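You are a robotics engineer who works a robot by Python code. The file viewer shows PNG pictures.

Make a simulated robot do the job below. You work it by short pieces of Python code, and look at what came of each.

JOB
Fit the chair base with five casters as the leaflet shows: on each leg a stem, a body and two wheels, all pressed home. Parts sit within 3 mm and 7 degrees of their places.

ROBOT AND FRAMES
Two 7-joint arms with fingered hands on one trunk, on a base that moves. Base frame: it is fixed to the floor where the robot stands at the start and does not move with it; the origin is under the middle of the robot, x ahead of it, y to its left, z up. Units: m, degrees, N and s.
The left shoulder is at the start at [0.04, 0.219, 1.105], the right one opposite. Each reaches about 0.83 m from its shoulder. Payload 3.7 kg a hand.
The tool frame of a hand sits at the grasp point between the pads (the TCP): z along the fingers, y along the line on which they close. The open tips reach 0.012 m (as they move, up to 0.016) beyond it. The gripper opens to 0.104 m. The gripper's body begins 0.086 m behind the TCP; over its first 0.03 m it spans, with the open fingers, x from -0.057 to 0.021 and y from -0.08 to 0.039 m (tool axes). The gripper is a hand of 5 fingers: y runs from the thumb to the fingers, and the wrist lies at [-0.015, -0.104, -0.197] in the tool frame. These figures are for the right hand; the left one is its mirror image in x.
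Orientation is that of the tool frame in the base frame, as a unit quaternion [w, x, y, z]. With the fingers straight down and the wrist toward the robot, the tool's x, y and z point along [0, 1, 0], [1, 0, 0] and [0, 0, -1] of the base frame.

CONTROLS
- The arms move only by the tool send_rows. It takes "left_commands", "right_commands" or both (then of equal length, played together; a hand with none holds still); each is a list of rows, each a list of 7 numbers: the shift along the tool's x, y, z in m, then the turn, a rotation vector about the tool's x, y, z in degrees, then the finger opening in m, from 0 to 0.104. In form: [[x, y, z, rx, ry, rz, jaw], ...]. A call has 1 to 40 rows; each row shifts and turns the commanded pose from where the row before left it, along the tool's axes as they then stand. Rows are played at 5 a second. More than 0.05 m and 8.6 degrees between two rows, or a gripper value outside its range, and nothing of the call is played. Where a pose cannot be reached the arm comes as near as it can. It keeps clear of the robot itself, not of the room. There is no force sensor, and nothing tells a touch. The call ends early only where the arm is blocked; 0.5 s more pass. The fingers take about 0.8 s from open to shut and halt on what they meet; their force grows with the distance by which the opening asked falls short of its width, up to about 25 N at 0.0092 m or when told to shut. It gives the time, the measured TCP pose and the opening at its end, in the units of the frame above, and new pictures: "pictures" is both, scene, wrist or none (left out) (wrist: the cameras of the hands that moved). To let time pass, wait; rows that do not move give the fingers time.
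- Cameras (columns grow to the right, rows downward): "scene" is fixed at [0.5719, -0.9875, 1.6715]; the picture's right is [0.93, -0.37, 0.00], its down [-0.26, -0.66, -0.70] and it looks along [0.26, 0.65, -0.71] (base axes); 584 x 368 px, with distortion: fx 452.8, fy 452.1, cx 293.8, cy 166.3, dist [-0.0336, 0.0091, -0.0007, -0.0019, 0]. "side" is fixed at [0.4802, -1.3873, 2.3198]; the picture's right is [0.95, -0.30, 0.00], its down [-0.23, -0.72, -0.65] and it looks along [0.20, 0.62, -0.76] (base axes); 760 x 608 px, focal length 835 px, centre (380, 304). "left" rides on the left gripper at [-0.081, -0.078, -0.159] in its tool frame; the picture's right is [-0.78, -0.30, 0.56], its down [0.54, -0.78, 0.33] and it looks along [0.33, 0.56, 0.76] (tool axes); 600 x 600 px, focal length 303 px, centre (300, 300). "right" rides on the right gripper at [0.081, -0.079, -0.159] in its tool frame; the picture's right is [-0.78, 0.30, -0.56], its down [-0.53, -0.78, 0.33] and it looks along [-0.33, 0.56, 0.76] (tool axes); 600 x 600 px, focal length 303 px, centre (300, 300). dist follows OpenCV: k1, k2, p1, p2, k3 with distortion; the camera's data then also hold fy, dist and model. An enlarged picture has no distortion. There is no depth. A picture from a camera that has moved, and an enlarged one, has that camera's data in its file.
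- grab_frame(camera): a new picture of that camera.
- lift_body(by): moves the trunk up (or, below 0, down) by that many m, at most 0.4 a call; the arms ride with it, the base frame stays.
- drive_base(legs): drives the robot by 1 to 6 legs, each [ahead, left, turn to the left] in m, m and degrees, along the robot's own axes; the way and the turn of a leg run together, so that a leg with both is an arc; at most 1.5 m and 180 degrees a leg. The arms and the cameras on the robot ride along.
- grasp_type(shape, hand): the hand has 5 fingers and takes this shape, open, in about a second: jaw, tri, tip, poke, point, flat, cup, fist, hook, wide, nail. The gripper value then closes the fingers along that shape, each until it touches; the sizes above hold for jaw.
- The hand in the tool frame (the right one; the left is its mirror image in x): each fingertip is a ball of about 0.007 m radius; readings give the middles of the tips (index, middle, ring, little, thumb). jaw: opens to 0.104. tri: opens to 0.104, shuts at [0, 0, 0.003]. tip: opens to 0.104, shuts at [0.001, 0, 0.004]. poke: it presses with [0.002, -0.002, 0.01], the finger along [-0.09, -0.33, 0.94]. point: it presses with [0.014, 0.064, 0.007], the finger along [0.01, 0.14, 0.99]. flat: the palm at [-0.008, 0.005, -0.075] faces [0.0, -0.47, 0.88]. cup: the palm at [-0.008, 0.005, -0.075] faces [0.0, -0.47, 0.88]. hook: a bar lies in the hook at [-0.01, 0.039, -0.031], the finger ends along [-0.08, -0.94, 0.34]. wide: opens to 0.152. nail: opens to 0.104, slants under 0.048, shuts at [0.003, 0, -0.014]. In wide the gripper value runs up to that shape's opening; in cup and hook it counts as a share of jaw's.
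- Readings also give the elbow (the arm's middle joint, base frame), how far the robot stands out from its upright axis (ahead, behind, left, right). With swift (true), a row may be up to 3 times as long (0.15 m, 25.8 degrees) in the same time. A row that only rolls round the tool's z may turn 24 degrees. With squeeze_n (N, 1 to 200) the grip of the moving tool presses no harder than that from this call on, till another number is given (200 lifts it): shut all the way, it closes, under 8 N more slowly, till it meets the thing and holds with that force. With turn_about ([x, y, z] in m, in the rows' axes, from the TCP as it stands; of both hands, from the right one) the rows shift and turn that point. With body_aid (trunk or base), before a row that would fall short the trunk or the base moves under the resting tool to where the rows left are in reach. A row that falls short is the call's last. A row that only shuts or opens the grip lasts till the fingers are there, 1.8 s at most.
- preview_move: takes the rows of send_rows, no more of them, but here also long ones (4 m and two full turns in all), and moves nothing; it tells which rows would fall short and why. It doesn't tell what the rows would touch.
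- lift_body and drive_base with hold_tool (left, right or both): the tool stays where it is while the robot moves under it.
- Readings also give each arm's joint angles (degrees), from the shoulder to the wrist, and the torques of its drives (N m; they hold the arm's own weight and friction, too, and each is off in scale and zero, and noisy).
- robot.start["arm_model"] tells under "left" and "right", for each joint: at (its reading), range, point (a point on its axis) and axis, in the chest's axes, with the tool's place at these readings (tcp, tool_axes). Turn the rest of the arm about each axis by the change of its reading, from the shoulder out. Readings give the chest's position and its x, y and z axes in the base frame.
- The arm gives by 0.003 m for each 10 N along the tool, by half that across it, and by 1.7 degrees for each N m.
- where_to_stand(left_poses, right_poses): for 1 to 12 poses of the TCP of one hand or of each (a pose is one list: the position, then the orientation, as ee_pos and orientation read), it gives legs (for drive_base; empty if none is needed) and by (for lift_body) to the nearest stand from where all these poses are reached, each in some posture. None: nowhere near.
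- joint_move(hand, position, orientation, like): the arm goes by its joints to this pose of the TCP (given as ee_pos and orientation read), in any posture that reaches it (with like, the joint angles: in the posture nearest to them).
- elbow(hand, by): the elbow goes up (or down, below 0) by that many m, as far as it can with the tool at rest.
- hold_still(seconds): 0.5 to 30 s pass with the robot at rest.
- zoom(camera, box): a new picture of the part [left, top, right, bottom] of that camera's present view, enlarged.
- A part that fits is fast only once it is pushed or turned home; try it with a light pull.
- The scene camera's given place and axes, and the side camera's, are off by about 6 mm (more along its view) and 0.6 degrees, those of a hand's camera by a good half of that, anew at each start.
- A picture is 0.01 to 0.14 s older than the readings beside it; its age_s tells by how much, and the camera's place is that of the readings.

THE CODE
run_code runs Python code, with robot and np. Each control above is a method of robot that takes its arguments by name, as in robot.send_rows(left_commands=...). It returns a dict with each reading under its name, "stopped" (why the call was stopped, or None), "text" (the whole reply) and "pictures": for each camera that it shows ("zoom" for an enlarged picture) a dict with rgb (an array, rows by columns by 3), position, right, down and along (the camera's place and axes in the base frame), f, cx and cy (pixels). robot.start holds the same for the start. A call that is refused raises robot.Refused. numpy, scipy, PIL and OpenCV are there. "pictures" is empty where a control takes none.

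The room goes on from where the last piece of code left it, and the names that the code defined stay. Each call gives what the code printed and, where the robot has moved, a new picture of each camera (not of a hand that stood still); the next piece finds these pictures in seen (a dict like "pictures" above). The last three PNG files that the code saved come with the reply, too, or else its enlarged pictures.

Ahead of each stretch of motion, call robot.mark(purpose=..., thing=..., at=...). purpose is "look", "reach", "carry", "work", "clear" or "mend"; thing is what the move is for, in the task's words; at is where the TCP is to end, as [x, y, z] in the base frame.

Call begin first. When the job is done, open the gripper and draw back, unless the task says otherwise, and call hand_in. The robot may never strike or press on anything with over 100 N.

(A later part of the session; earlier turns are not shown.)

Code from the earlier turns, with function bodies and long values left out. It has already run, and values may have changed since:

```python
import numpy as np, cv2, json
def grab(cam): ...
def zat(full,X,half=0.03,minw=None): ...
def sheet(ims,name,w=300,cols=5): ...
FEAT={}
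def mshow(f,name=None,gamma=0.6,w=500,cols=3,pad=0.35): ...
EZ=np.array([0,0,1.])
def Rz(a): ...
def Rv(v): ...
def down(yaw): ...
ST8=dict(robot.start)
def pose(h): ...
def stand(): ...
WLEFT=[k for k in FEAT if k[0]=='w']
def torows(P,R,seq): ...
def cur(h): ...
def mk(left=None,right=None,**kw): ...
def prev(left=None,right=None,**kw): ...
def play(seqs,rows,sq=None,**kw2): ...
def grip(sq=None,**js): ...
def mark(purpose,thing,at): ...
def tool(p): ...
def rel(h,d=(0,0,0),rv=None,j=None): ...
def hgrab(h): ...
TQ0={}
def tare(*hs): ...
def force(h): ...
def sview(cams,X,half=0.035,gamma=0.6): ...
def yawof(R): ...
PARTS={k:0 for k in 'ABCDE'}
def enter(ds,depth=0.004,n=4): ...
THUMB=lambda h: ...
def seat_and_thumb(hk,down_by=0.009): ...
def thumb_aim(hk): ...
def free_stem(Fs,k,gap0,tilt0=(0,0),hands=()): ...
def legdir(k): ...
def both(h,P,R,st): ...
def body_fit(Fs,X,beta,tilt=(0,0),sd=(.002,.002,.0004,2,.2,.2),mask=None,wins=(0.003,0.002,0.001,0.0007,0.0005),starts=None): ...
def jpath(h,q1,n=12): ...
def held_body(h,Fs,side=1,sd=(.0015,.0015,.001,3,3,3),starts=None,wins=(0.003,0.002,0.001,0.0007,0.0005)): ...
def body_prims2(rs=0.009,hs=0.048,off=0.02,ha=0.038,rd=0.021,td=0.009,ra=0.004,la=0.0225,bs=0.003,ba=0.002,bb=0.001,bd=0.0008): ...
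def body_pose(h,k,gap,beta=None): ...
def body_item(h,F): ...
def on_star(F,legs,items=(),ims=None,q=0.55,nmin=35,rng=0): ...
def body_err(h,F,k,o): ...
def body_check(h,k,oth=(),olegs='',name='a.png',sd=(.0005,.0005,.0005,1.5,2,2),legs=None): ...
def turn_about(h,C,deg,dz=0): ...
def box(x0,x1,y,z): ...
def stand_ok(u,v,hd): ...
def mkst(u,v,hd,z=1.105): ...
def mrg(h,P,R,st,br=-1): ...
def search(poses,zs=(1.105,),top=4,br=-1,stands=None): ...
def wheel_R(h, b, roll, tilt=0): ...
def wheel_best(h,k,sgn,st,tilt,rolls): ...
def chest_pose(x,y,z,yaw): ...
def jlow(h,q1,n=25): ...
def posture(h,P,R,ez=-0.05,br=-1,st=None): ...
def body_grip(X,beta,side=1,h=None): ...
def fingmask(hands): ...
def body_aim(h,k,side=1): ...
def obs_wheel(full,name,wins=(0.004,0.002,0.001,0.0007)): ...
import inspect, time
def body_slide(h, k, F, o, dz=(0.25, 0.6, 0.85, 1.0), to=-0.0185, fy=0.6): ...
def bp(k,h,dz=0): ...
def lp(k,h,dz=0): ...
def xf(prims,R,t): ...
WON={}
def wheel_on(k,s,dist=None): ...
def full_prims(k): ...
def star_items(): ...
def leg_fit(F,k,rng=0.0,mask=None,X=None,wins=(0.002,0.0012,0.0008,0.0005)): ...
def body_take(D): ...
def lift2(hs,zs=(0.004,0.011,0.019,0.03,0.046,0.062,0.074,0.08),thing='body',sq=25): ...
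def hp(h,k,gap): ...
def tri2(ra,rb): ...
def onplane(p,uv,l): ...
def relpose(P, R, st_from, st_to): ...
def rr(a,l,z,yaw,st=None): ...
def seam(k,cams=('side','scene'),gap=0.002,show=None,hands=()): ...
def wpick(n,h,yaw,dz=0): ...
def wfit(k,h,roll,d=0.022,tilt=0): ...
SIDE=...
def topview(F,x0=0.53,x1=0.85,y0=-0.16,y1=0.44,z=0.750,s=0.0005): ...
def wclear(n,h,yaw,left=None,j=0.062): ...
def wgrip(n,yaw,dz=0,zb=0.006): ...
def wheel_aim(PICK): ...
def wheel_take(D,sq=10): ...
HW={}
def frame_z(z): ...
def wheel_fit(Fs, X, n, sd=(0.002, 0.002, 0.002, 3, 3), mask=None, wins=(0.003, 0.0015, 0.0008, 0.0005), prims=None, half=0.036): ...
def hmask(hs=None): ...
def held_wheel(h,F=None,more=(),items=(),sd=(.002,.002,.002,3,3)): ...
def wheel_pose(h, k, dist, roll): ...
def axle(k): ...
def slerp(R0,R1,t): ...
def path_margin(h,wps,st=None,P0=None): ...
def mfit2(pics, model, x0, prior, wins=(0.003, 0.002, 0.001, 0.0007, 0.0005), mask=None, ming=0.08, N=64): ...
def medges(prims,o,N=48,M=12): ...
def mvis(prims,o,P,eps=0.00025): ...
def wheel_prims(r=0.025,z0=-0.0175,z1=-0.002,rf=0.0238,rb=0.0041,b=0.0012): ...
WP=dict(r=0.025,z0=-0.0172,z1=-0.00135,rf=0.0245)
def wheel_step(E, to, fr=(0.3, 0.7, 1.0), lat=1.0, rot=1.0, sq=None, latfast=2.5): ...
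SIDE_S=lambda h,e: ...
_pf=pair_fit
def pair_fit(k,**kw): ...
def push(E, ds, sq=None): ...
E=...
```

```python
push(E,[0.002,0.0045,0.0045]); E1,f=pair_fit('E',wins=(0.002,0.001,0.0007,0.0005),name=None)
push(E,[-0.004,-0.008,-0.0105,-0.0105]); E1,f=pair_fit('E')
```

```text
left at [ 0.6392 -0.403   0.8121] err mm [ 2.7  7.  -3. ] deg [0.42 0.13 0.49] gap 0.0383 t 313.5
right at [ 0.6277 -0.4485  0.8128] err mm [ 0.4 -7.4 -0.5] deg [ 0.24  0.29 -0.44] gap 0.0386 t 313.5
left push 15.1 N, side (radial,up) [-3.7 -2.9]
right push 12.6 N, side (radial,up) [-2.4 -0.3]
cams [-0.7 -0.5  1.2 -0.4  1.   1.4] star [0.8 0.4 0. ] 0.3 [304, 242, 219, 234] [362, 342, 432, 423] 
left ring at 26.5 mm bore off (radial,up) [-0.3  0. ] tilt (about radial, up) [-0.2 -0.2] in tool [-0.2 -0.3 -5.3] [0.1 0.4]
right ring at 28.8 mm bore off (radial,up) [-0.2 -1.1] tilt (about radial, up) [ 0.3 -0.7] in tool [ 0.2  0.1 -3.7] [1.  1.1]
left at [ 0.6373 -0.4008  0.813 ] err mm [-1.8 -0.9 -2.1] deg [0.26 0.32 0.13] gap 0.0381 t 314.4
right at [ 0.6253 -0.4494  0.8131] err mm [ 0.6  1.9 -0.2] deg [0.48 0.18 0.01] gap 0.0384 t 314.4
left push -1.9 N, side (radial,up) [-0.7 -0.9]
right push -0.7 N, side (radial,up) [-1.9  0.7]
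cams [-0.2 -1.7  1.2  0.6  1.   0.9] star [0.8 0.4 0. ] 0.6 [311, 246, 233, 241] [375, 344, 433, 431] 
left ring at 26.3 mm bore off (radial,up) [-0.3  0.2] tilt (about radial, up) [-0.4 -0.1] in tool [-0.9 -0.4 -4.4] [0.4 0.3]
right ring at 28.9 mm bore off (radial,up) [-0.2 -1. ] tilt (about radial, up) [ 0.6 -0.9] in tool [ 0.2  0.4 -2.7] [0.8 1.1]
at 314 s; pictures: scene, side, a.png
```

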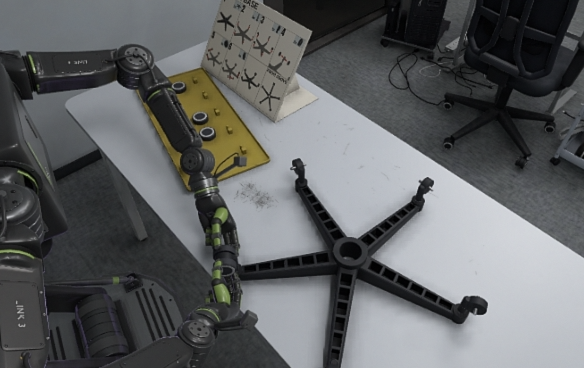

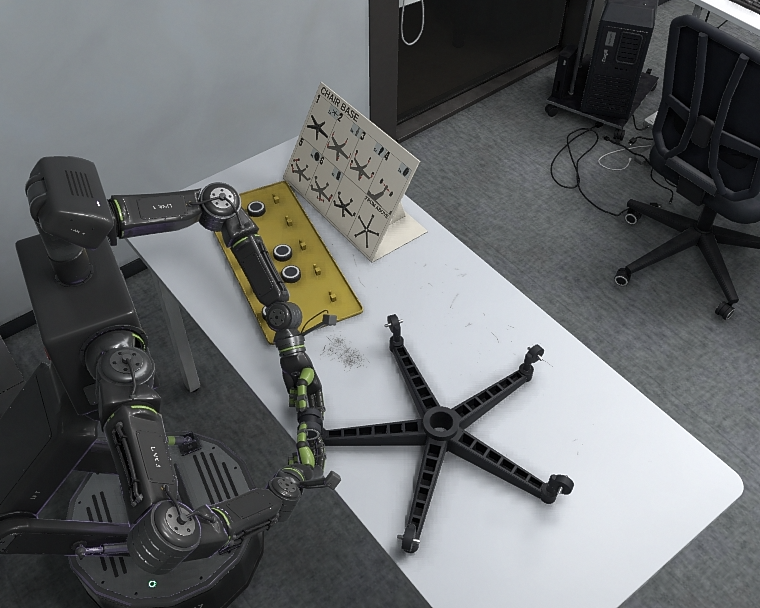

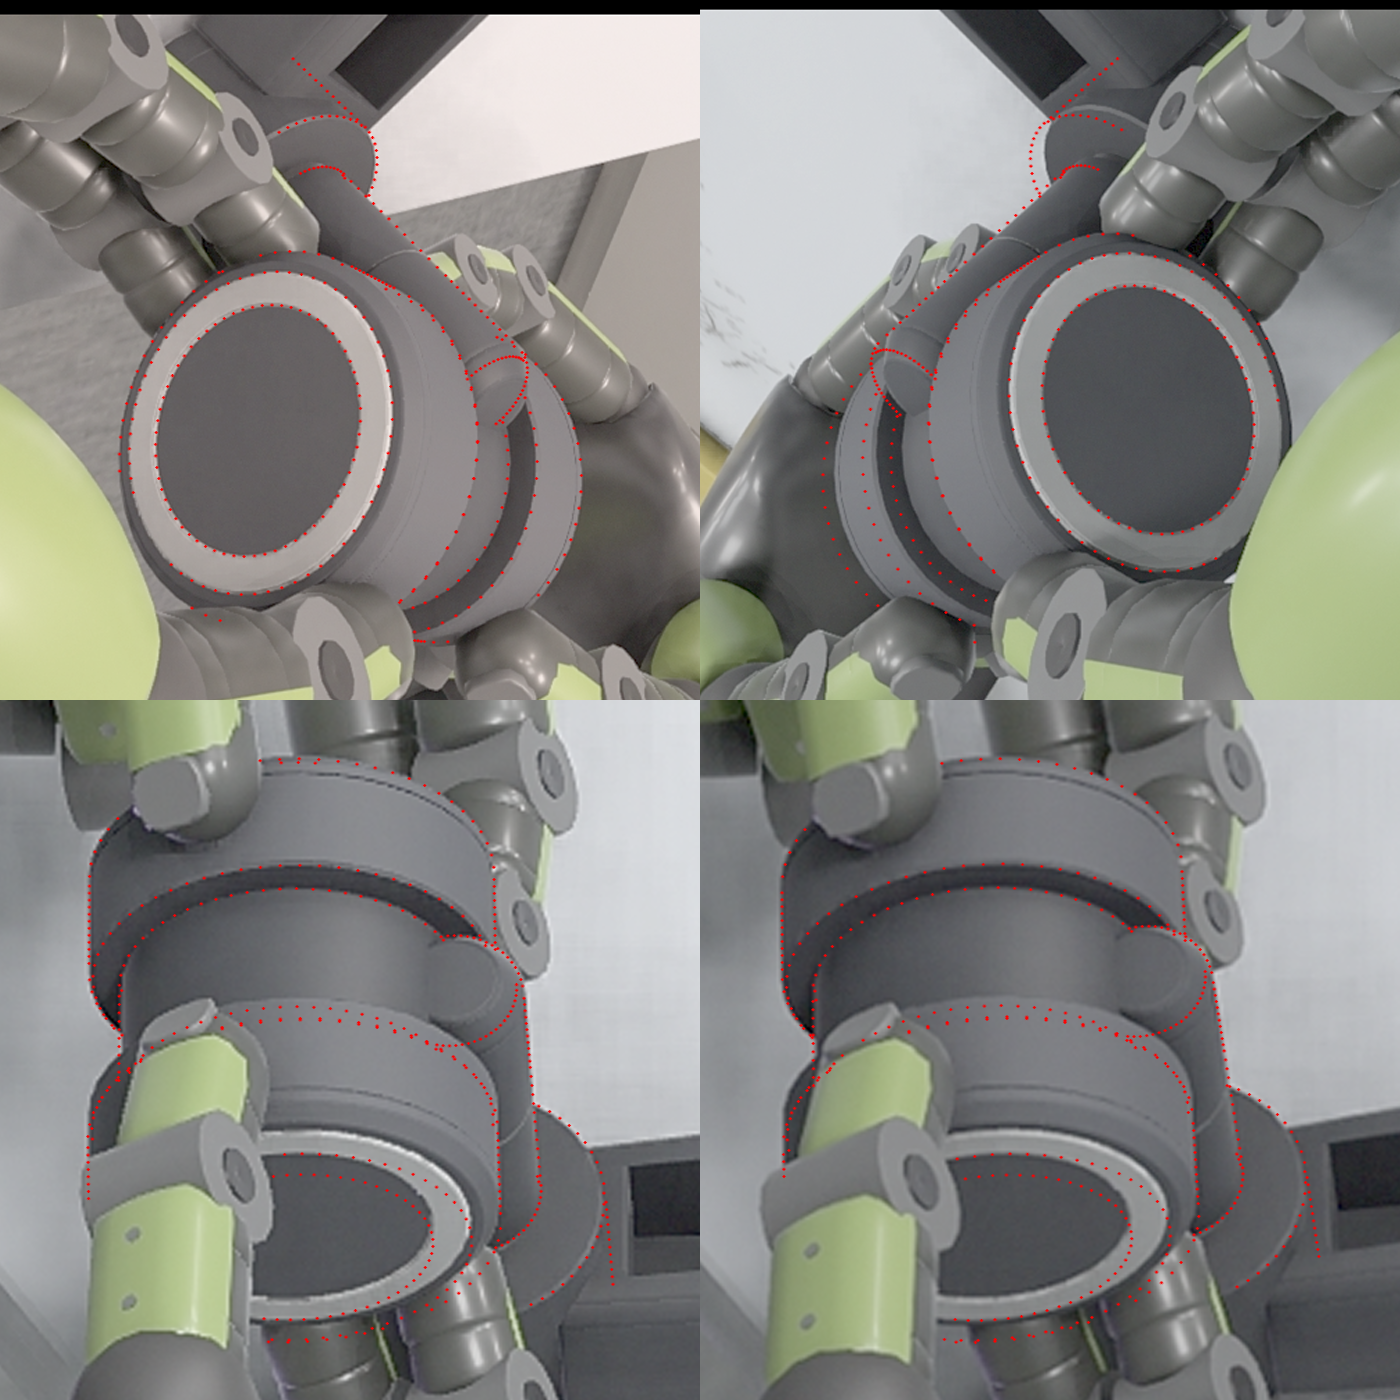

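```python
def pair_fit(k,cams=('left','right','side','scene'),hs=('left','right'),name='a.png',wins=(0.003,0.002,0.001,0.0007,0.0005),sdstar=0.0006,sdw=0.0006,store=True,expect=None,free=True,w=600):
    C,a=axle(k); Fs={c:(hgrab(c) if c in('left','right') else grab(c)) for c in cams}
    pics=[p for p in(zat(Fs[c],C-[0,0,0.008],0.062) for c in cams) if p is not None]
    T={h:tool(Fs[h] if h in Fs else hgrab(h)) for h in('left','right')}
    fm=fingmask([T[h]+(ST8[h+'_fingertips'],[0,1,4]) for h in T])
    X0=FEAT['h'+k].copy(); base=full_prims(k); nb=6+5*len(hs)+4; wpr=wheel_prims(**WP)
    def parts(x):
        sh={'left':x[0:3],'right':x[3:6]}; dS=x[nb-4:nb-1]; Rs=Rz(x[nb-1]); pr=xf(base,Rs,X0+dS); out={}
        for i,h in enumerate(hs):
            P,R=T[h]; c,n=HW[h]; y=x[6+5*i:11+5*i]; Rw=frame_z(n)@Rv([y[3],y[4],0]); cw=c+y[:3]
            pr=pr+xf(wpr,R@Rw,P+sh[h]+R@cw); out[h]=(cw,Rw[:,2],P+sh[h]+R@cw,R@Rw[:,2])
        return pr,[sh.get(p['cam'],np.zeros(3)) for p in pics],out,(X0+dS+Rs@(C-X0),Rs@a)
    prior=[0.0013]*6+[sdw,sdw,sdw,1.5,1.5]*len(hs)+[sdstar,sdstar,0.0003,0.5]; starts=[]
    if free: x0=np.zeros(len(prior)); x0[:6]=CAMSH; starts.append((x0,wins))
    if expect is not None:
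        x0=np.zeros(len(prior))
        for h in hs:
            i=0 if h=='left' else 3; x0[i:i+3]=C+SIDE[k][h]*a*(expect[h] if isinstance(expect,dict) else expect)-T[h][0]-T[h][1]@HW[h][0]
        starts.append((x0,wins[1:]))
    fs=[mfit2(pics,lambda x:parts(x)[:2],x0,prior,wins=w_,mask=fm,N=48) for x0,w_ in starts]
    f=max(fs,key=lambda f:sum(f['n'])/sum(f['N'])); x=f['x']; _,_,out,(C1,a1)=parts(x); rad=np.cross(a1,EZ); E={}
    print('cams',(x[:6]*1000).round(1),'star',(x[nb-4:nb-1]*1000).round(1),x[nb-1].round(1),f['n'],f['N'],[round(sum(g['n'])/sum(g['N']),2) for g in fs])
    for h in hs:
        cw,nw,Xw,Nw=out[h]; s=SIDE[k][h]; dist=(Xw-C1)@a1*s; e=Xw+Nw*WP['z0']-C1; e=e-(e@a1)*a1; tilt=np.degrees(np.cross(Nw,s*a1))
        E[h]=dict(dist=dist,e=e,rv=tilt,X=Xw+Nw*WP['z0'],n=s*a1,s=s)
        print(h,'ring at %.1f mm'%(dist*1000),'bore off (radial,up)',(np.array([e@rad,e[2]])*1000).round(1),'tilt',np.array([tilt@rad,tilt[2]]).round(1),'in tool',(cw*1000).round(1),np.degrees(nw[:2]).round(1))
        if store: HW[h]=(cw,nw)
    if store: CAMSH[:]=0.5*CAMSH+0.5*x[:6]
    if name: sheet(mshow(f,w=w,pad=0.1,gamma=0.5),name,w,2 if len(pics)!=3 else 3)
    f['dS']=x[nb-4:nb-1]; f['dyaw']=x[nb-1]; return E,f
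CAMSH=np.array([-0.4,-1,1.3,0.4,2,1.7])/1000
push(E,[-0.0018,-0.0018]); E1,f=pair_fit('E',expect=0.0265)
```

```text
left at [ 0.6382 -0.3995  0.8132] err mm [-1.4 -1.4 -1.9] deg [ 0.39  0.37 -0.1 ] gap 0.0379 t 315.1
right at [ 0.6258 -0.4548  0.8141] err mm [ 1.5 -1.8  0.8] deg [-0.07  0.01  0.17] gap 0.0385 t 315.1
left push -4.1 N, side (radial,up) [1.4 2.4]
right push -1.4 N, side (radial,up) [ 0.1 -0.9]
cams [ 0.4 -1.7  1.2  0.6  3.4  2.2] star [1.1 1.3 0.3] 0.3 [273, 234, 265, 278] [311, 276, 361, 359] [0.8, 0.68]
left ring at 26.6 mm bore off (radial,up) [-0.2  0.1] tilt [-0.7 -0.1] in tool [-0.9  0.2 -4.1] [0.4 0.7]
right ring at 32.6 mm bore off (radial,up) [-0.6  0.2] tilt [ 0.5 -0.2] in tool [-0.1  0.6 -2.5] [-0.2  1. ]
at 315 s; pictures: scene, right, side, a.png
```

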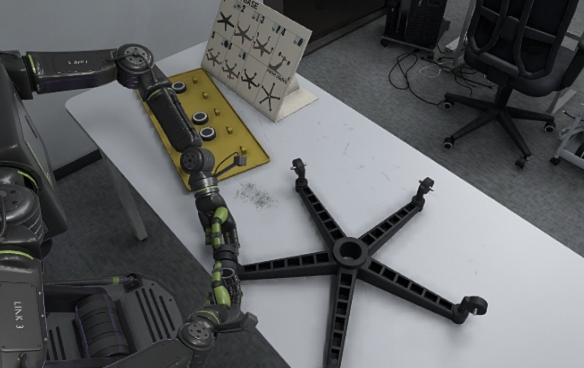

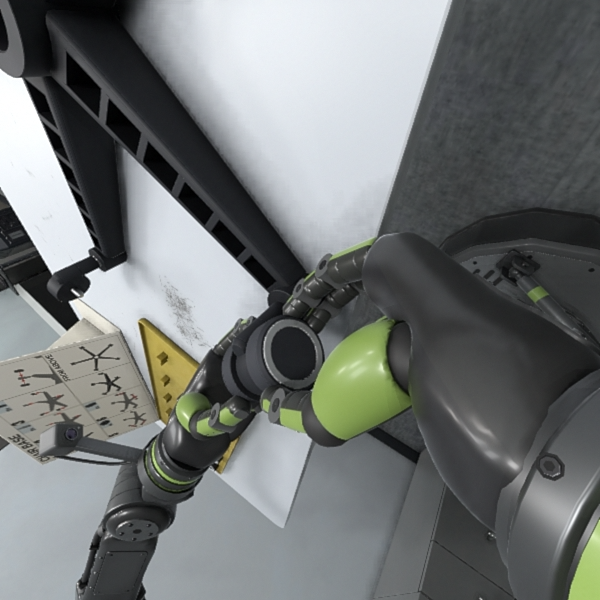

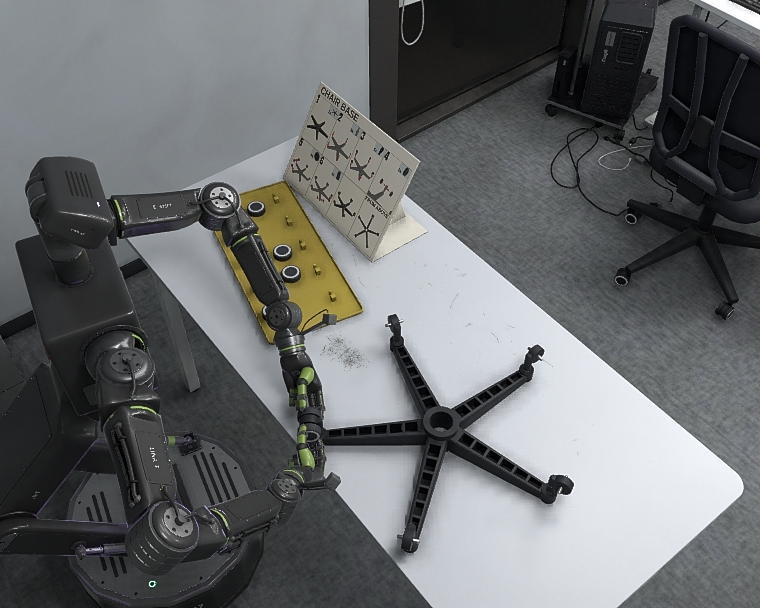

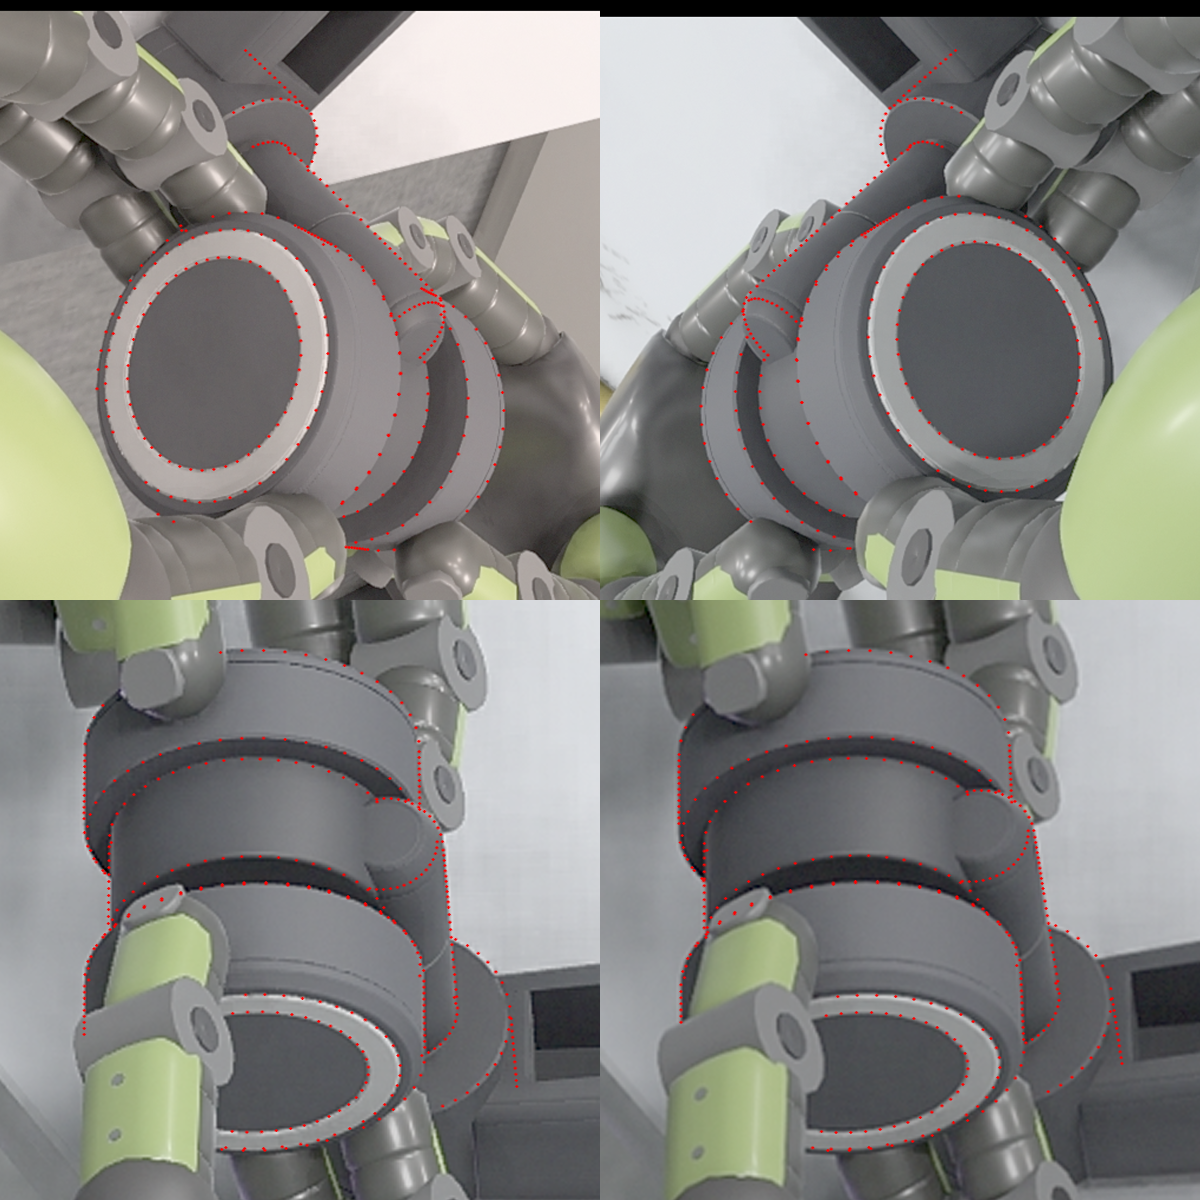

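```python
mark('mend','wheel',wheel_pose('right','E',0.0265,20)[0]); E=E1
push(E,[{'left':0.002,'right':0.002},{'left':0.004,'right':0.005},0.009]); E1,f=pair_fit('E',expect=0.0268,name=None)
push(E,[0.003,0.006,0.009,0.011,0.011],sq=25); E1,f=pair_fit('E',expect=0.0265,sdw=0.001)
```

```text
left at [ 0.6385 -0.4019  0.8127] err mm [ 1.2  4.9 -2.4] deg [0.56 0.21 0.27] gap 0.0385 t 316.1
right at [ 0.6267 -0.4486  0.8134] err mm [ 0.2 -4.3  0.1] deg [-0.23 -0.05  0.07] gap 0.0383 t 316.1
left push 10.5 N, side (radial,up) [-2.3 -1.8]
right push 6.4 N, side (radial,up) [-0.7  0.7]
cams [-0.8 -0.9  1.3  0.8  2.9  2.4] star [0.9 0.7 0.2] 0.6 [242, 238, 276, 280] [289, 267, 332, 329] [0.85, 0.85]
left ring at 26.6 mm bore off (radial,up) [-0.1  0.1] tilt [ 0.2 -0. ] in tool [-0.5 -0.3 -4.8] [0.1 0. ]
right ring at 26.4 mm bore off (radial,up) [-0.2  0.1] tilt [0.7 0.1] in tool [-0.1  0.6 -3.1] [-0.2  1.4]
left at [ 0.6382 -0.4037  0.8133] err mm [ 3.6 13.8 -1.8] deg [0.58 0.11 0.52] gap 0.0386 t 317.3
right at [ 0.6278 -0.4465  0.8126] err mm [ -1.5 -12.8  -0.7] deg [-0.3  -0.16 -0.53] gap 0.0391 t 317.3
left push 27.7 N, side (radial,up) [-4.4 -3.1]
right push 20.0 N, side (radial,up) [-2.9 -2.3]
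cams [-0.7 -0.6  0.2  0.1  2.7  2.7] star [1.1 0.5 0.1] 0.3 [233, 228, 270, 271] [280, 264, 328, 322] [0.84, 0.83]
left ring at 26.5 mm bore off (radial,up) [-0.3  0.1] tilt [ 0.2 -0.2] in tool [-0.2 -1.  -6.4] [-0.3  0.1]
right ring at 26.4 mm bore off (radial,up) [-0.3  0.1] tilt [ 0.6 -0. ] in tool [-0.3 -0.7 -4.8] [0.2 1.6]
at 317 s; pictures: scene, right, left, side, a.png
```

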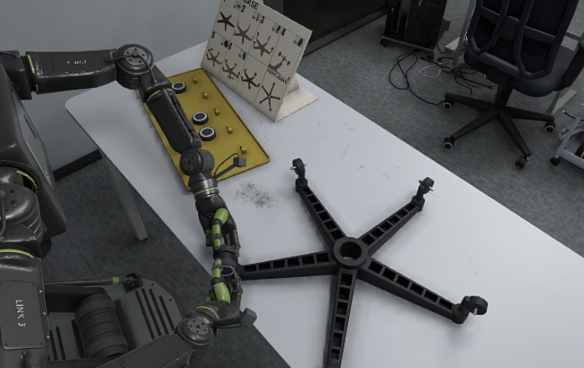

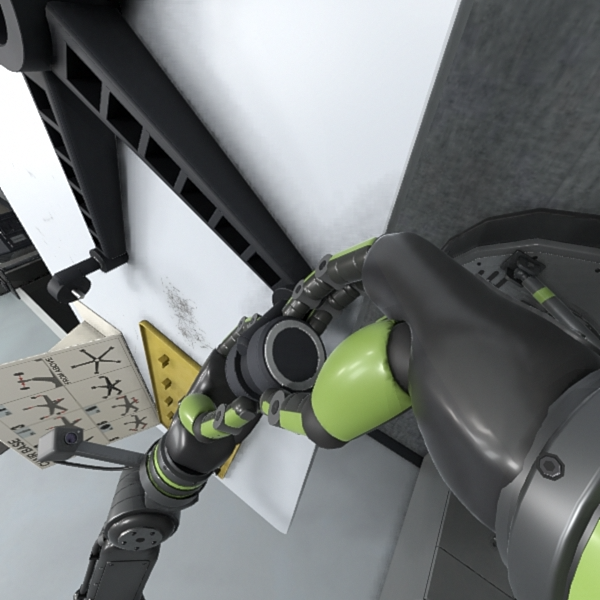

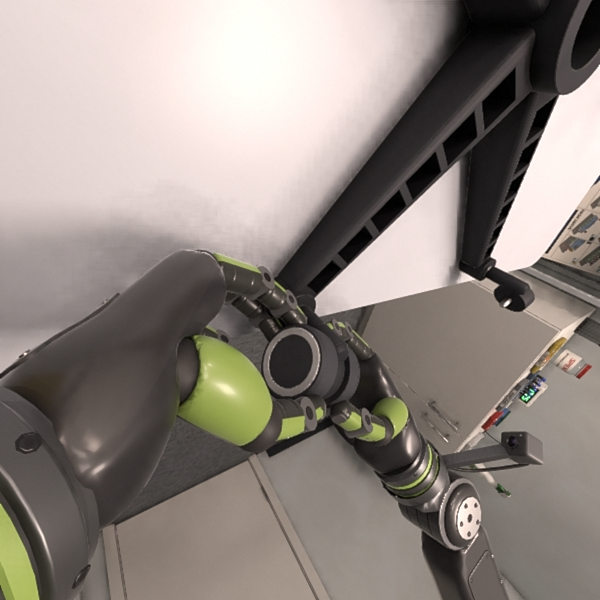

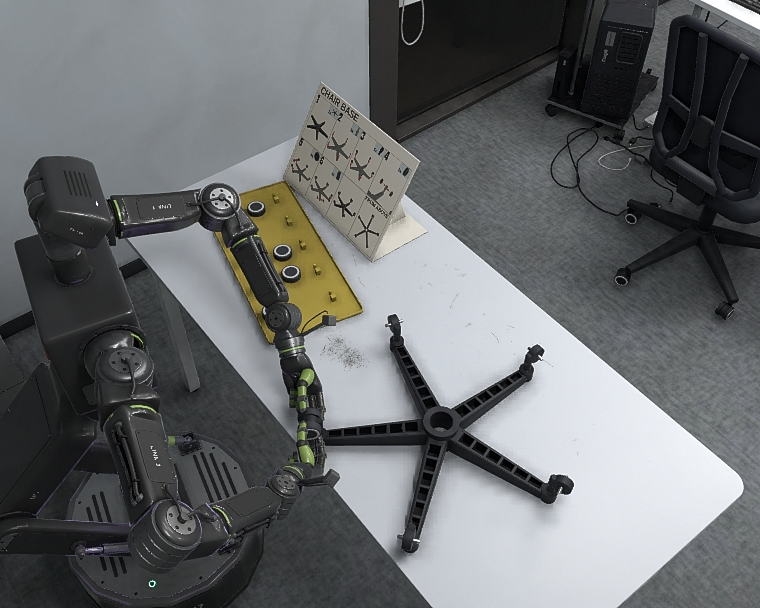

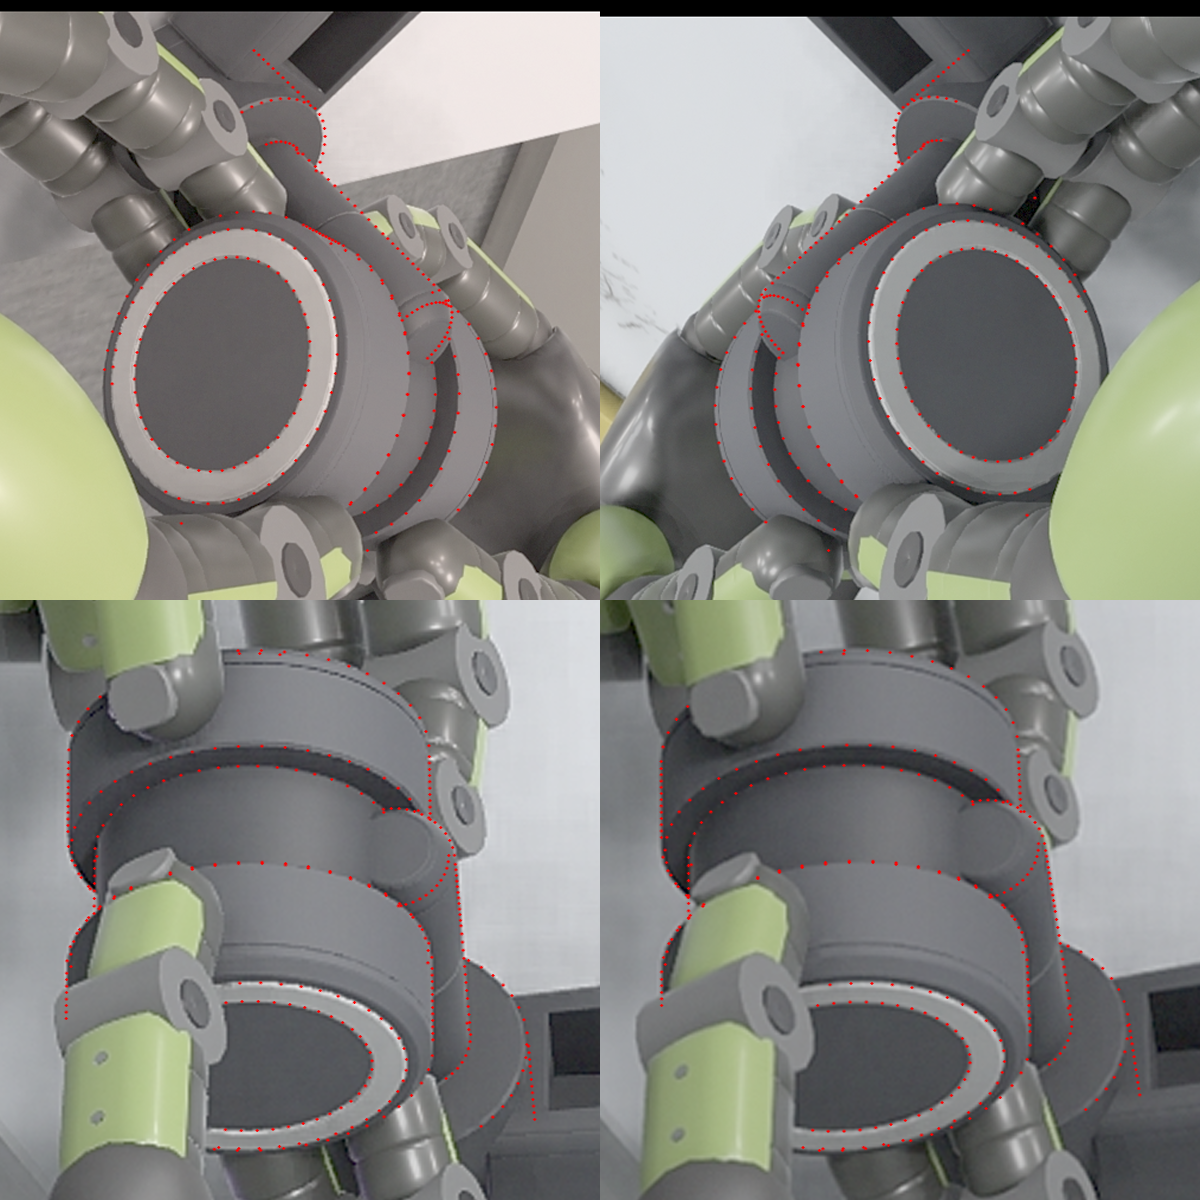

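```python
mark('work','wheels',wheel_pose('right','E',0.0265,20)[0])
push(E,[-0.005,-0.011,-0.0155,-0.0178,-0.0178]); E1,f=pair_fit('E',expect=0.0265,sdw=0.001)
```

```text
left at [ 0.638  -0.4003  0.8132] err mm [-1.  -0.  -1.9] deg [0.34 0.22 0.06] gap 0.0366 t 318.6
right at [ 0.6254 -0.4501  0.813 ] err mm [ 0.6  0.8 -0.3] deg [-0.04 -0.25  0.26] gap 0.0377 t 318.6
left push -1.7 N, side (radial,up) [ 1.2 -0.3]
right push -3.6 N, side (radial,up) [1.5 1.6]
cams [-0.4 -1.6  1.3  0.8  3.   2.3] star [0.8 0.1 0.1] 0.5 [243, 240, 269, 282] [289, 270, 334, 330] [0.85, 0.84]
left ring at 26.5 mm bore off (radial,up) [-0.2  0.1] tilt [ 0.  -0.2] in tool [-0.6 -0.3 -4.4] [ 0.2 -0.1]
right ring at 26.5 mm bore off (radial,up) [-0.2  0.2] tilt [ 0.8 -0.2] in tool [-0.1  0.2 -3. ] [0.  1.3]
at 319 s; pictures: scene, side, a.png
```

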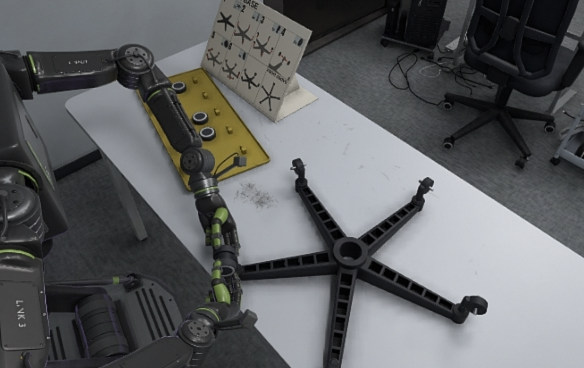

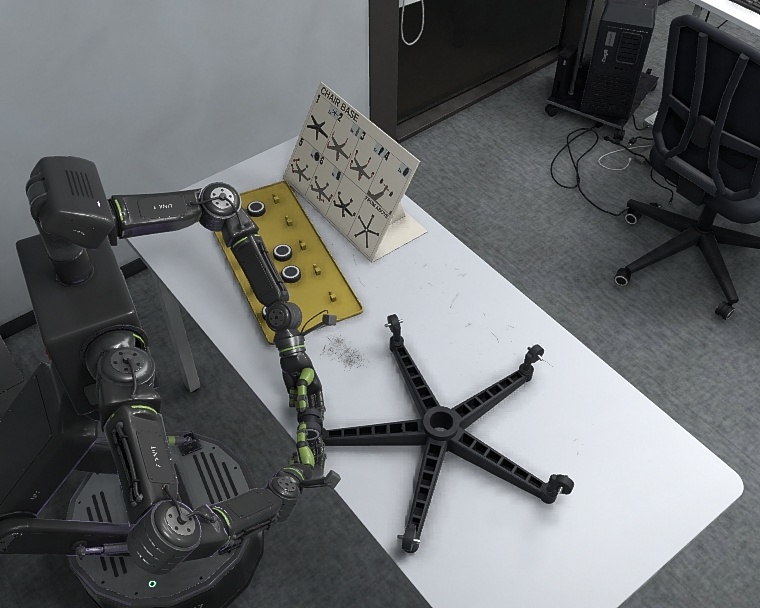

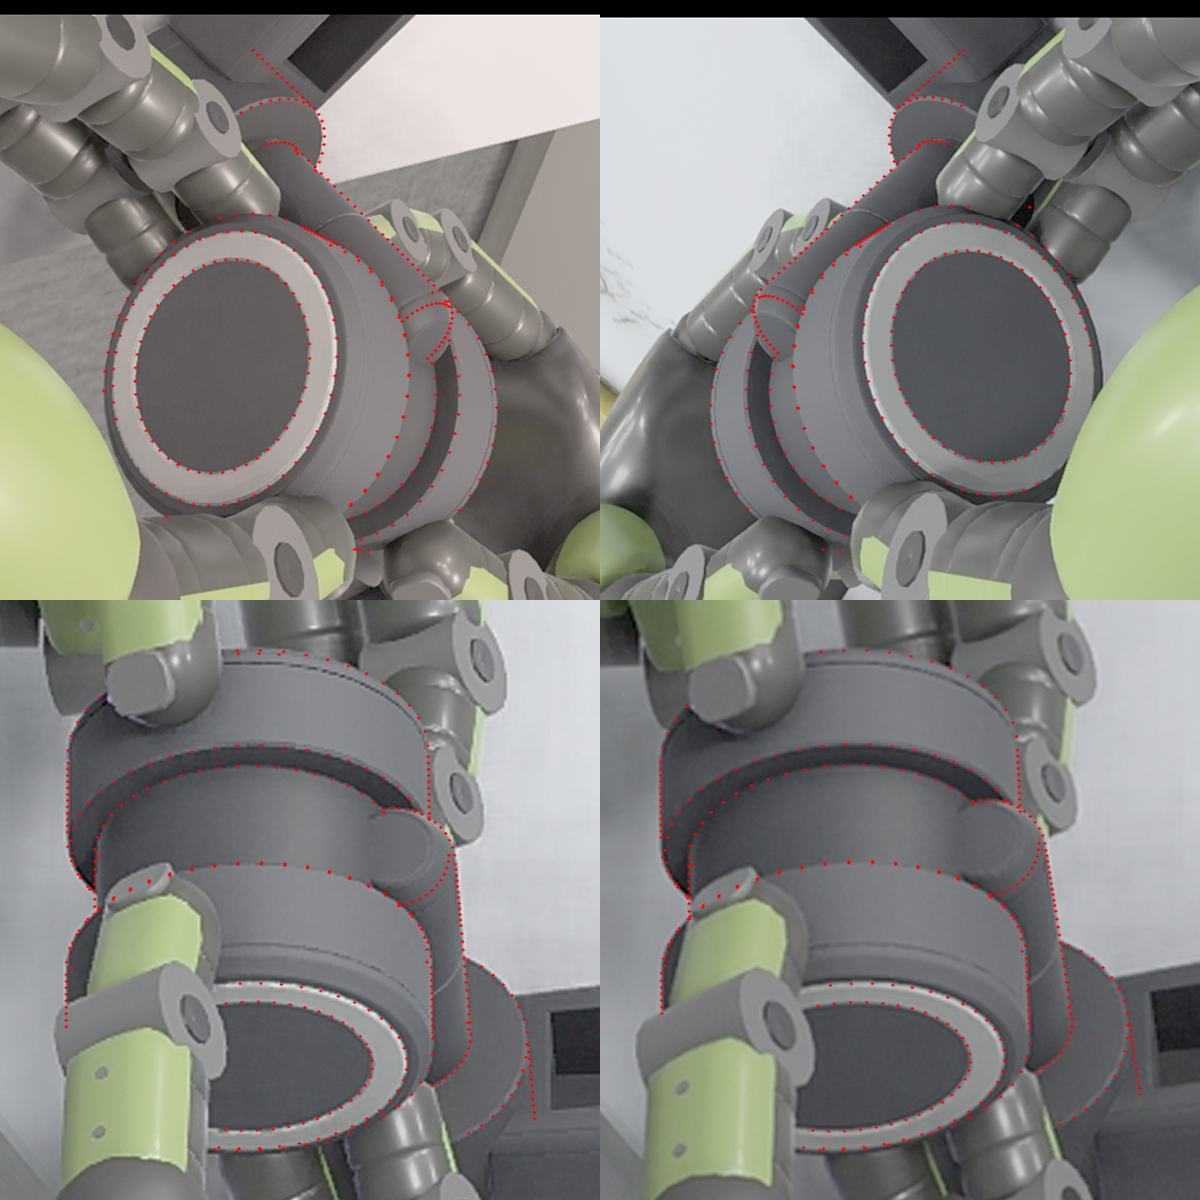

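```python
HWs=dict(HW)
def fitm(k,st,rolls=(-15,0,15,30,40)):
    out=[]
    for h in('left','right'):
        ms=[min(mrg(h,*wheel_pose(h,k,d,ro),st) for d in(0.012,0.075)) for ro in rolls]; i=int(np.argmax(ms)); out.append((ms[i],rolls[i]))
    return min(o[0] for o in out),[o[1] for o in out],[round(o[0]) for o in out]
def best_stands(k,us,vs,hds,zs=(1.109,1.05),top=6):
    res=[]
    for u in us:
        for v in vs:
            for hd in hds:
                if not stand_ok(u,v,hd): continue
                for z in zs:
                    st=mkst(u,v,hd,z)
                    if min(mrg(h,*wheel_pose(h,k,0.04,15),st) for h in('left','right'))<-5: continue
                    m,ro,ms=fitm(k,st); res.append((round(m),round(u,2),round(float(v),2),hd,z,ro,ms))
    res.sort(key=lambda r:-r[0]); return res
t0=time.time(); BS={}
BS['A']=best_stands('A',(0.22,0.26,0.30,0.33),np.arange(-0.88,-0.5,0.06),range(40,80,8))
BS['B']=best_stands('B',(0.30,0.33,0.36),np.arange(-0.86,-0.65,0.05),range(4,40,8))
BS['C']=best_stands('C',(0.22,0.26,0.30,0.33),np.arange(-0.94,-0.6,0.06),range(-44,0,8))
BS['D']=best_stands('D',(0.0,0.05,0.10,0.15),np.arange(-1.3,-0.9,0.07),range(30,75,10))
for k in BS:
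    for z in(1.109,1.05): print(k,[r for r in BS[k] if r[4]==z][:4])
print(time.time()-t0)
```

```text
A [(23, 0.3, -0.64, 56, 1.109, [-15, 40], [29, 23]), (22, 0.3, -0.58, 56, 1.109, [-15, 40], [30, 22]), (20, 0.3, -0.52, 56, 1.109, [-15, 30], [24, 20]), (19, 0.26, -0.7, 72, 1.109, [0, 40], [22, 19])]
A [(25, 0.3, -0.7, 56, 1.05, [-15, 40], [25, 25]), (23, 0.26, -0.7, 72, 1.05, [0, 40], [23, 24]), (23, 0.3, -0.64, 56, 1.05, [-15, 40], [23, 25]), (23, 0.3, -0.58, 56, 1.05, [-15, 40], [23, 23])]
B [(36, 0.36, -0.81, 20, 1.109, [15, 15], [36, 38]), (36, 0.36, -0.76, 20, 1.109, [15, 15], [36, 38]), (36, 0.36, -0.71, 20, 1.109, [15, 15], [36, 38]), (33, 0.36, -0.66, 20, 1.109, [15, 15], [33, 33])]
B [(39, 0.36, -0.76, 20, 1.05, [0, 0], [40, 39]), (38, 0.36, -0.81, 20, 1.05, [0, 0], [38, 40]), (38, 0.36, -0.71, 20, 1.05, [0, 15], [38, 38]), (37, 0.36, -0.76, 12, 1.05, [0, 15], [40, 37])]
C [(28, 0.3, -0.88, -20, 1.109, [30, -15], [28, 37]), (22, 0.26, -0.88, -28, 1.109, [40, 15], [23, 22]), (22, 0.3, -0.82, -20, 1.109, [40, 0], [22, 35]), (17, 0.26, -0.82, -36, 1.109, [30, 40], [26, 17])]
C [(28, 0.3, -0.88, -20, 1.05, [30, -15], [28, 33]), (28, 0.3, -0.82, -20, 1.05, [30, 0], [28, 33]), (24, 0.26, -0.82, -28, 1.05, [30, 30], [24, 27]), (24, 0.3, -0.88, -12, 1.05, [30, -15], [24, 26])]
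D [(40, 0.0, -1.23, 50, 1.109, [-15, 0], [40, 42]), (40, 0.0, -1.23, 60, 1.109, [0, 0], [40, 42]), (40, 0.0, -1.16, 40, 1.109, [-15, 0], [40, 42]), (40, 0.0, -1.16, 50, 1.109, [-15, 0], [40, 42])]
D [(40, 0.0, -1.3, 60, 1.05, [0, 0], [40, 42]), (40, 0.0, -1.23, 50, 1.05, [-15, 0], [40, 42]), (40, 0.0, -1.23, 60, 1.05, [-15, 0], [40, 42]), (40, 0.0, -1.16, 50, 1.05, [0, 0], [40, 42])]
10.382864236831665
at 319 s; pictures: none, as the robot has not moved
```

```python
print([r for r in BS['D'] if r[4]>1.1 and r[0]>=28 and r[2]>-1.1])
for sA in((0.30,-0.62,56),(0.30,-0.58,56),(0.31,-0.6,52)):
    st=mkst(*sA,1.109); print(sA,stand_ok(*sA),[(h,[round(min(mrg(h,*wheel_pose(h,'A',d,ro),st) for d in(0.012,0.075))) for ro in(-15,0,15,30,40)]) for h in('left','right')])
ys=range(-70,111,10); print(' '*16,' '.join('%4d'%y for y in ys))
st=mkst(0.30,-0.60,56,1.109)
for h,n in(('right','wn0'),('right','wf1'),('right','wn1'),('right','wf2'),('left','wn0'),('left','wn1'),('left','wn2'),('left','wf2')):
    print('A  %-6s%-6s'%(h,n),' '.join('%4d'%round(min(mrg(*wpick(n,h,y,dz),st) for dz in(0,0.08))) for y in ys))
for h,n in(('right','wn0'),('right','wn1'),('right','wf1'),('left','wn3'),('left','wn4'),('left','wf4')):
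    print('E  %-6s%-6s'%(h,n),' '.join('%4d'%round(min(mrg(*wpick(n,h,y,dz),stand()) for dz in(0,0.08))) for y in ys))
for n in WLEFT:
    for h in('right','left'): print('clr%-6s%-6s'%(h,n),' '.join('%4d'%round(wclear(n,h,y,None,0.057)*1000) for y in ys))
```

```text
[(40, 0.05, -1.09, 60, 1.109, [-15, -15], [40, 41]), (39, 0.0, -1.09, 50, 1.109, [-15, 0], [39, 42]), (39, 0.0, -1.09, 60, 1.109, [0, 0], [39, 42]), (37, 0.0, -1.09, 40, 1.109, [-15, 0], [37, 40]), (37, 0.05, -1.09, 50, 1.109, [-15, 0], [37, 42]), (37, 0.05, -1.09, 70, 1.109, [40, -15], [37, 39]), (35, 0.0, -1.09, 30, 1.109, [-15, 15], [35, 38]), (35, 0.1, -1.09, 60, 1.109, [-15, -15], [39, 35]), (34, 0.0, -1.02, 50, 1.109, [-15, 0], [34, 39]), (34, 0.05, -1.09, 40, 1.109, [-15, 0], [34, 42]), (34, 0.05, -1.02, 60, 1.109, [-15, -15], [34, 37]), (32, 0.0, -1.02, 60, 1.109, [40, 0], [32, 41]), (32, 0.0, -0.95, 40, 1.109, [0, 15], [32, 38]), (32, 0.1, -1.09, 50, 1.109, [-15, -15], [32, 42]), (31, 0.0, -1.09, 70, 1.109, [40, 0], [31, 42]), (31, 0.0, -0.95, 50, 1.109, [15, 15], [31, 38]), (31, 0.05, -1.02, 70, 1.109, [40, -15], [31, 32]), (30, 0.0, -1.02, 40, 1.109, [-15, 15], [30, 38]), (30, 0.05, -0.95, 50, 1.109, [0, 0], [30, 39]), (29, 0.0, -0.95, 30, 1.109, [-15, 15], [29, 37]), (29, 0.1, -1.09, 70, 1.109, [-15, -15], [40, 29]), (28, 0.1, -1.02, 60, 1.109, [-15, -15], [28, 31])]
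(0.3, -0.62, 56) True [('left', [29, 28, 28, 29, 23]), ('right', [-99, -99, 17, 22, 23])]
(0.3, -0.58, 56) True [('left', [30, 29, 26, 17, 12]), ('right', [-99, 11, 18, 22, 22])]
(0.31, -0.6, 52) True [('left', [25, 24, 24, 19, 14]), ('right', [-99, -99, 17, 22, 23])]
                  -70  -60  -50  -40  -30  -20  -10    0   10   20   30   40   50   60   70   80   90  100  110
A  right wn0     -99  -99  -99  -10   -5   -2    1    4    7   10   13   16   20   24   27   30   33   35   36
A  right wf1     -99  -99  -99  -99  -99  -99  -99  -99  -99    0    6   11   15   18   21   24   25   26   26
A  right wn1     -99  -99  -99  -99  -99  -99  -99  -99  -99   -6    0    4    8   12   15   18   20   21   22
A  right wf2     -99  -99  -99  -99  -99  -99  -99  -99  -99  -99  -99  -99  -99  -99  -99  -99  -99  -99  -99
A  left  wn0      40   45   48   43   39   34   30   26   23   20   18   17   16   17   18   21   24   24   20
A  left  wn1      31   36   41   46   52   54   49   44   40   36   33   31   30   30   31   32   31   29   27
A  left  wn2     -99  -99  -99   18   31   40   48   55   59   59   56   53   50   49   48   44   39   35   31
A  left  wf2     -99  -99  -99  -99  -99   19   32   41   48   54   56   56   55   53   48   43   39   36   32
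E  right wn0      -1    2    4    6    9   12   15   19   22   26   30   33   35   37   38   38   37   36   34
E  right wn1     -99  -99  -99  -14   -9   -5    0    3    7   10   13   16   18   20   21   21   21   19   17
E  right wf1     -99  -99  -99  -99  -99  -99   -8   -2    2    6    9   11   13   14   14   13   10    6  -99
E  left  wn3      42   46   49   44   39   35   31   27   24   22   20   19   20   21   23   22   18   18   17
E  left  wn4      31   36   41   46   52   53   51   46   42   39   36   34   33   33   34   29   26   23   20
E  left  wf4      12   26   36   45   52   59   59   57   53   50   48   47   47   41   36   32   28   26   24
clrright wn0      11   10    7    2   -2   -5   -8   -9   -9   -8   -7   -4    0    4    9   10   12   15   10
clrleft  wn0      13   12    7    2   -2   -5   -8   -9   -9   -8   -7   -4    0    4    7    7   10   15   10
clrright wn1      -1   -2    0    1    1    2    0   -1   -2   -1    1    4    7   10   12   13   13   11    6
clrleft  wn1       1    1    2   -2   -2    1    0   -1   -2   -1    1    4    7   12   13   10   11   11    6
clrright wf1      14   18   21   18   15   15   17   15   13   13   15   18   17   13   11   10   11   13   13
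clrleft  wf1      14   18   21   19   18   18   17   15   13   13   15   18   18   15   13   13   12   10   10
clrright wn2       1    1    5    3    4    5    3    2    2    2    4    7    5    4    6    7    7    9    6
clrleft  wn2       3    5    2    1    2    5    3    2    2    2    4    7    7    7    7    4    4    7    6
clrright wf2      13   14   17   15   10    6    4    4    7    6    7   10   14   19   16   13   11   12   14
clrleft  wf2      10   12   15   15   11    7    6    7    5    3    5    9   14   18   16   13   11   12   14
clrright wn3       8    6    7    2   -2   -5   -8   -9   -9   -9   -7   -4    0    4    9   13   14   15   10
clrleft  wn3      10    9    7    2   -2   -5   -8   -9   -9   -9   -7   -4    0    4    9   10   12   15   10
clrright wn4       0    2    5    4    0   -4   -6   -7   -8   -7   -5   -2    1    1   -1   -2   -2   -1    1
clrleft  wn4       0    2    5    4    0   -4   -6   -7   -8   -7   -5   -2    1    3    1    1    0   -1   -2
clrright wf4      37   38   33   27   21   15   11    9   10    8    7    9   12   17   23   29   34   36   37
clrleft  wf4      37   37   32   26   21   16   13   12   11    8    7    9   12   17   23   29   35   35   34
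at 319 s; pictures: none, as the robot has not moved
```

```python
def wheel_release(k,E,back=0.002):
    mark('clear','wheels',cur('right')[0]+E['right']['n']*0.04)
    seqs={h:[rel(h,-e['n']*back,j=0)] for h,e in E.items()}; play(seqs,{h:torows(*cur(h),seqs[h]) for h in seqs})
    grip(left=0.056,right=0.056)
    for h,e in E.items(): WON[(k,e['s'])]=0.0265; HW.pop(h,None)
    PARTS[k]=3
def wheel_on(k,s,dist=None):
    C,a=axle(k); return (wheel_prims(**WP),frame_z(s*a),C+s*a*(WON[(k,s)] if dist is None else dist))
wheel_release('E',E1)
PICK={'right':('wn1',65),'left':('wn3',-60)}; W={}; C,a=axle('E')
for h,(n,y) in PICK.items():
    s=SIDE['E'][h]; P0,R0=cur(h); P1,R1=wgrip(n,y,0.026,0.004)
    if h=='right': W[h]=[(P0+s*a*0.035+[0,0,0.002],R0,0.058),(P0+s*a*0.055+[0,0,0.06],R0,0.06),(C+[0.04,0.0,0.11],slerp(R0,down(25),0.3),0.06),(np.array([0.69,-0.15,0.90]),down(30),0.06),(P1+[0,0,0.04],R1,0.06),(P1,R1,0.06)]
    else: W[h]=[(P0+s*a*0.04+[0,0,0.002],R0,0.058),(P0+s*a*0.12+[0,0,0.035],R0,0.06),(np.array([0.68,-0.08,0.885]),slerp(R0,down(-25),0.4),0.06),(np.array([0.64,0.16,0.875]),down(-35),0.06),(P1+[0,0,0.04],R1,0.06),(P1,R1,0.06)]
    print(h,path_margin(h,W[h]))
r=prev(W['left'],W['right'],dec=5)
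def showpath(W,**kw):
    seqs,rows=mk(W['left'],W['right'],**kw); print([round(float(np.linalg.norm(l[0]-r_[0])),2) for l,r_ in zip(seqs['left'],seqs['right'])]); return seqs
seqs=showpath(W,dec=5)
print([(int((p[0]-C)@a*1000),int(p[0][2]*1000)) for p in seqs['right'][:12]])
sheet(sview(['side','scene','left','right'],C,0.05),'a.png',400,4)
```

```text
left at [ 0.638  -0.4005  0.8133] err mm [-0.5  1.7 -1.8] deg [0.5  0.28 0.17] gap 0.0366 t 318.9
right at [ 0.6254 -0.4498  0.8128] err mm [ 0.1 -0.8 -0.5] deg [-0.09 -0.23  0.1 ] gap 0.0377 t 318.9
left at [ 0.6382 -0.402   0.813 ] err mm [-0.3  0.2 -2.1] deg [0.32 0.14 0.14] gap 0.0571 t 320.2
right at [ 0.6249 -0.4499  0.813 ] err mm [-0.4 -0.9 -0.3] deg [ 0.03 -0.02  0.02] gap 0.0562 t 320.2
right [29, 27, 25, 24, 22, 20, 19, 21, 24, 30, 36, 25, 21, 21]
left [33, 41, 51, 52, 50, 48, 45, 41, 37, 35, 41, 50, 49, 49]
30 rows: every row is in reach
left fingertips at the last pose, as now bent (base frame): [[0.602, 0.213, 0.782], [0.617, 0.222, 0.782], [0.61, 0.266, 0.842], [0.619, 0.273, 0.85], [0.574, 0.279, 0.783]]
right fingertips at the last pose, as now bent (base frame): [[0.634, 0.081, 0.782], [0.651, 0.073, 0.782], [0.647, 0.029, 0.842], [0.658, 0.023, 0.849], [0.612, 0.013, 0.783]]
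[0.07, 0.12, 0.17, 0.2, 0.21, 0.23, 0.24, 0.26, 0.27, 0.28, 0.28, 0.29, 0.29, 0.29, 0.29, 0.29, 0.29, 0.29, 0.29, 0.29, 0.28, 0.27, 0.26, 0.24, 0.23, 0.22, 0.21, 0.21, 0.2, 0.2]
[(34, 815), (58, 827), (72, 858), (67, 879), (51, 889), (34, 899), (16, 909), (0, 918), (-19, 923), (-40, 922), (-61, 920), (-82, 918)]
at 320 s; pictures: scene, right, left, side, a.png
```

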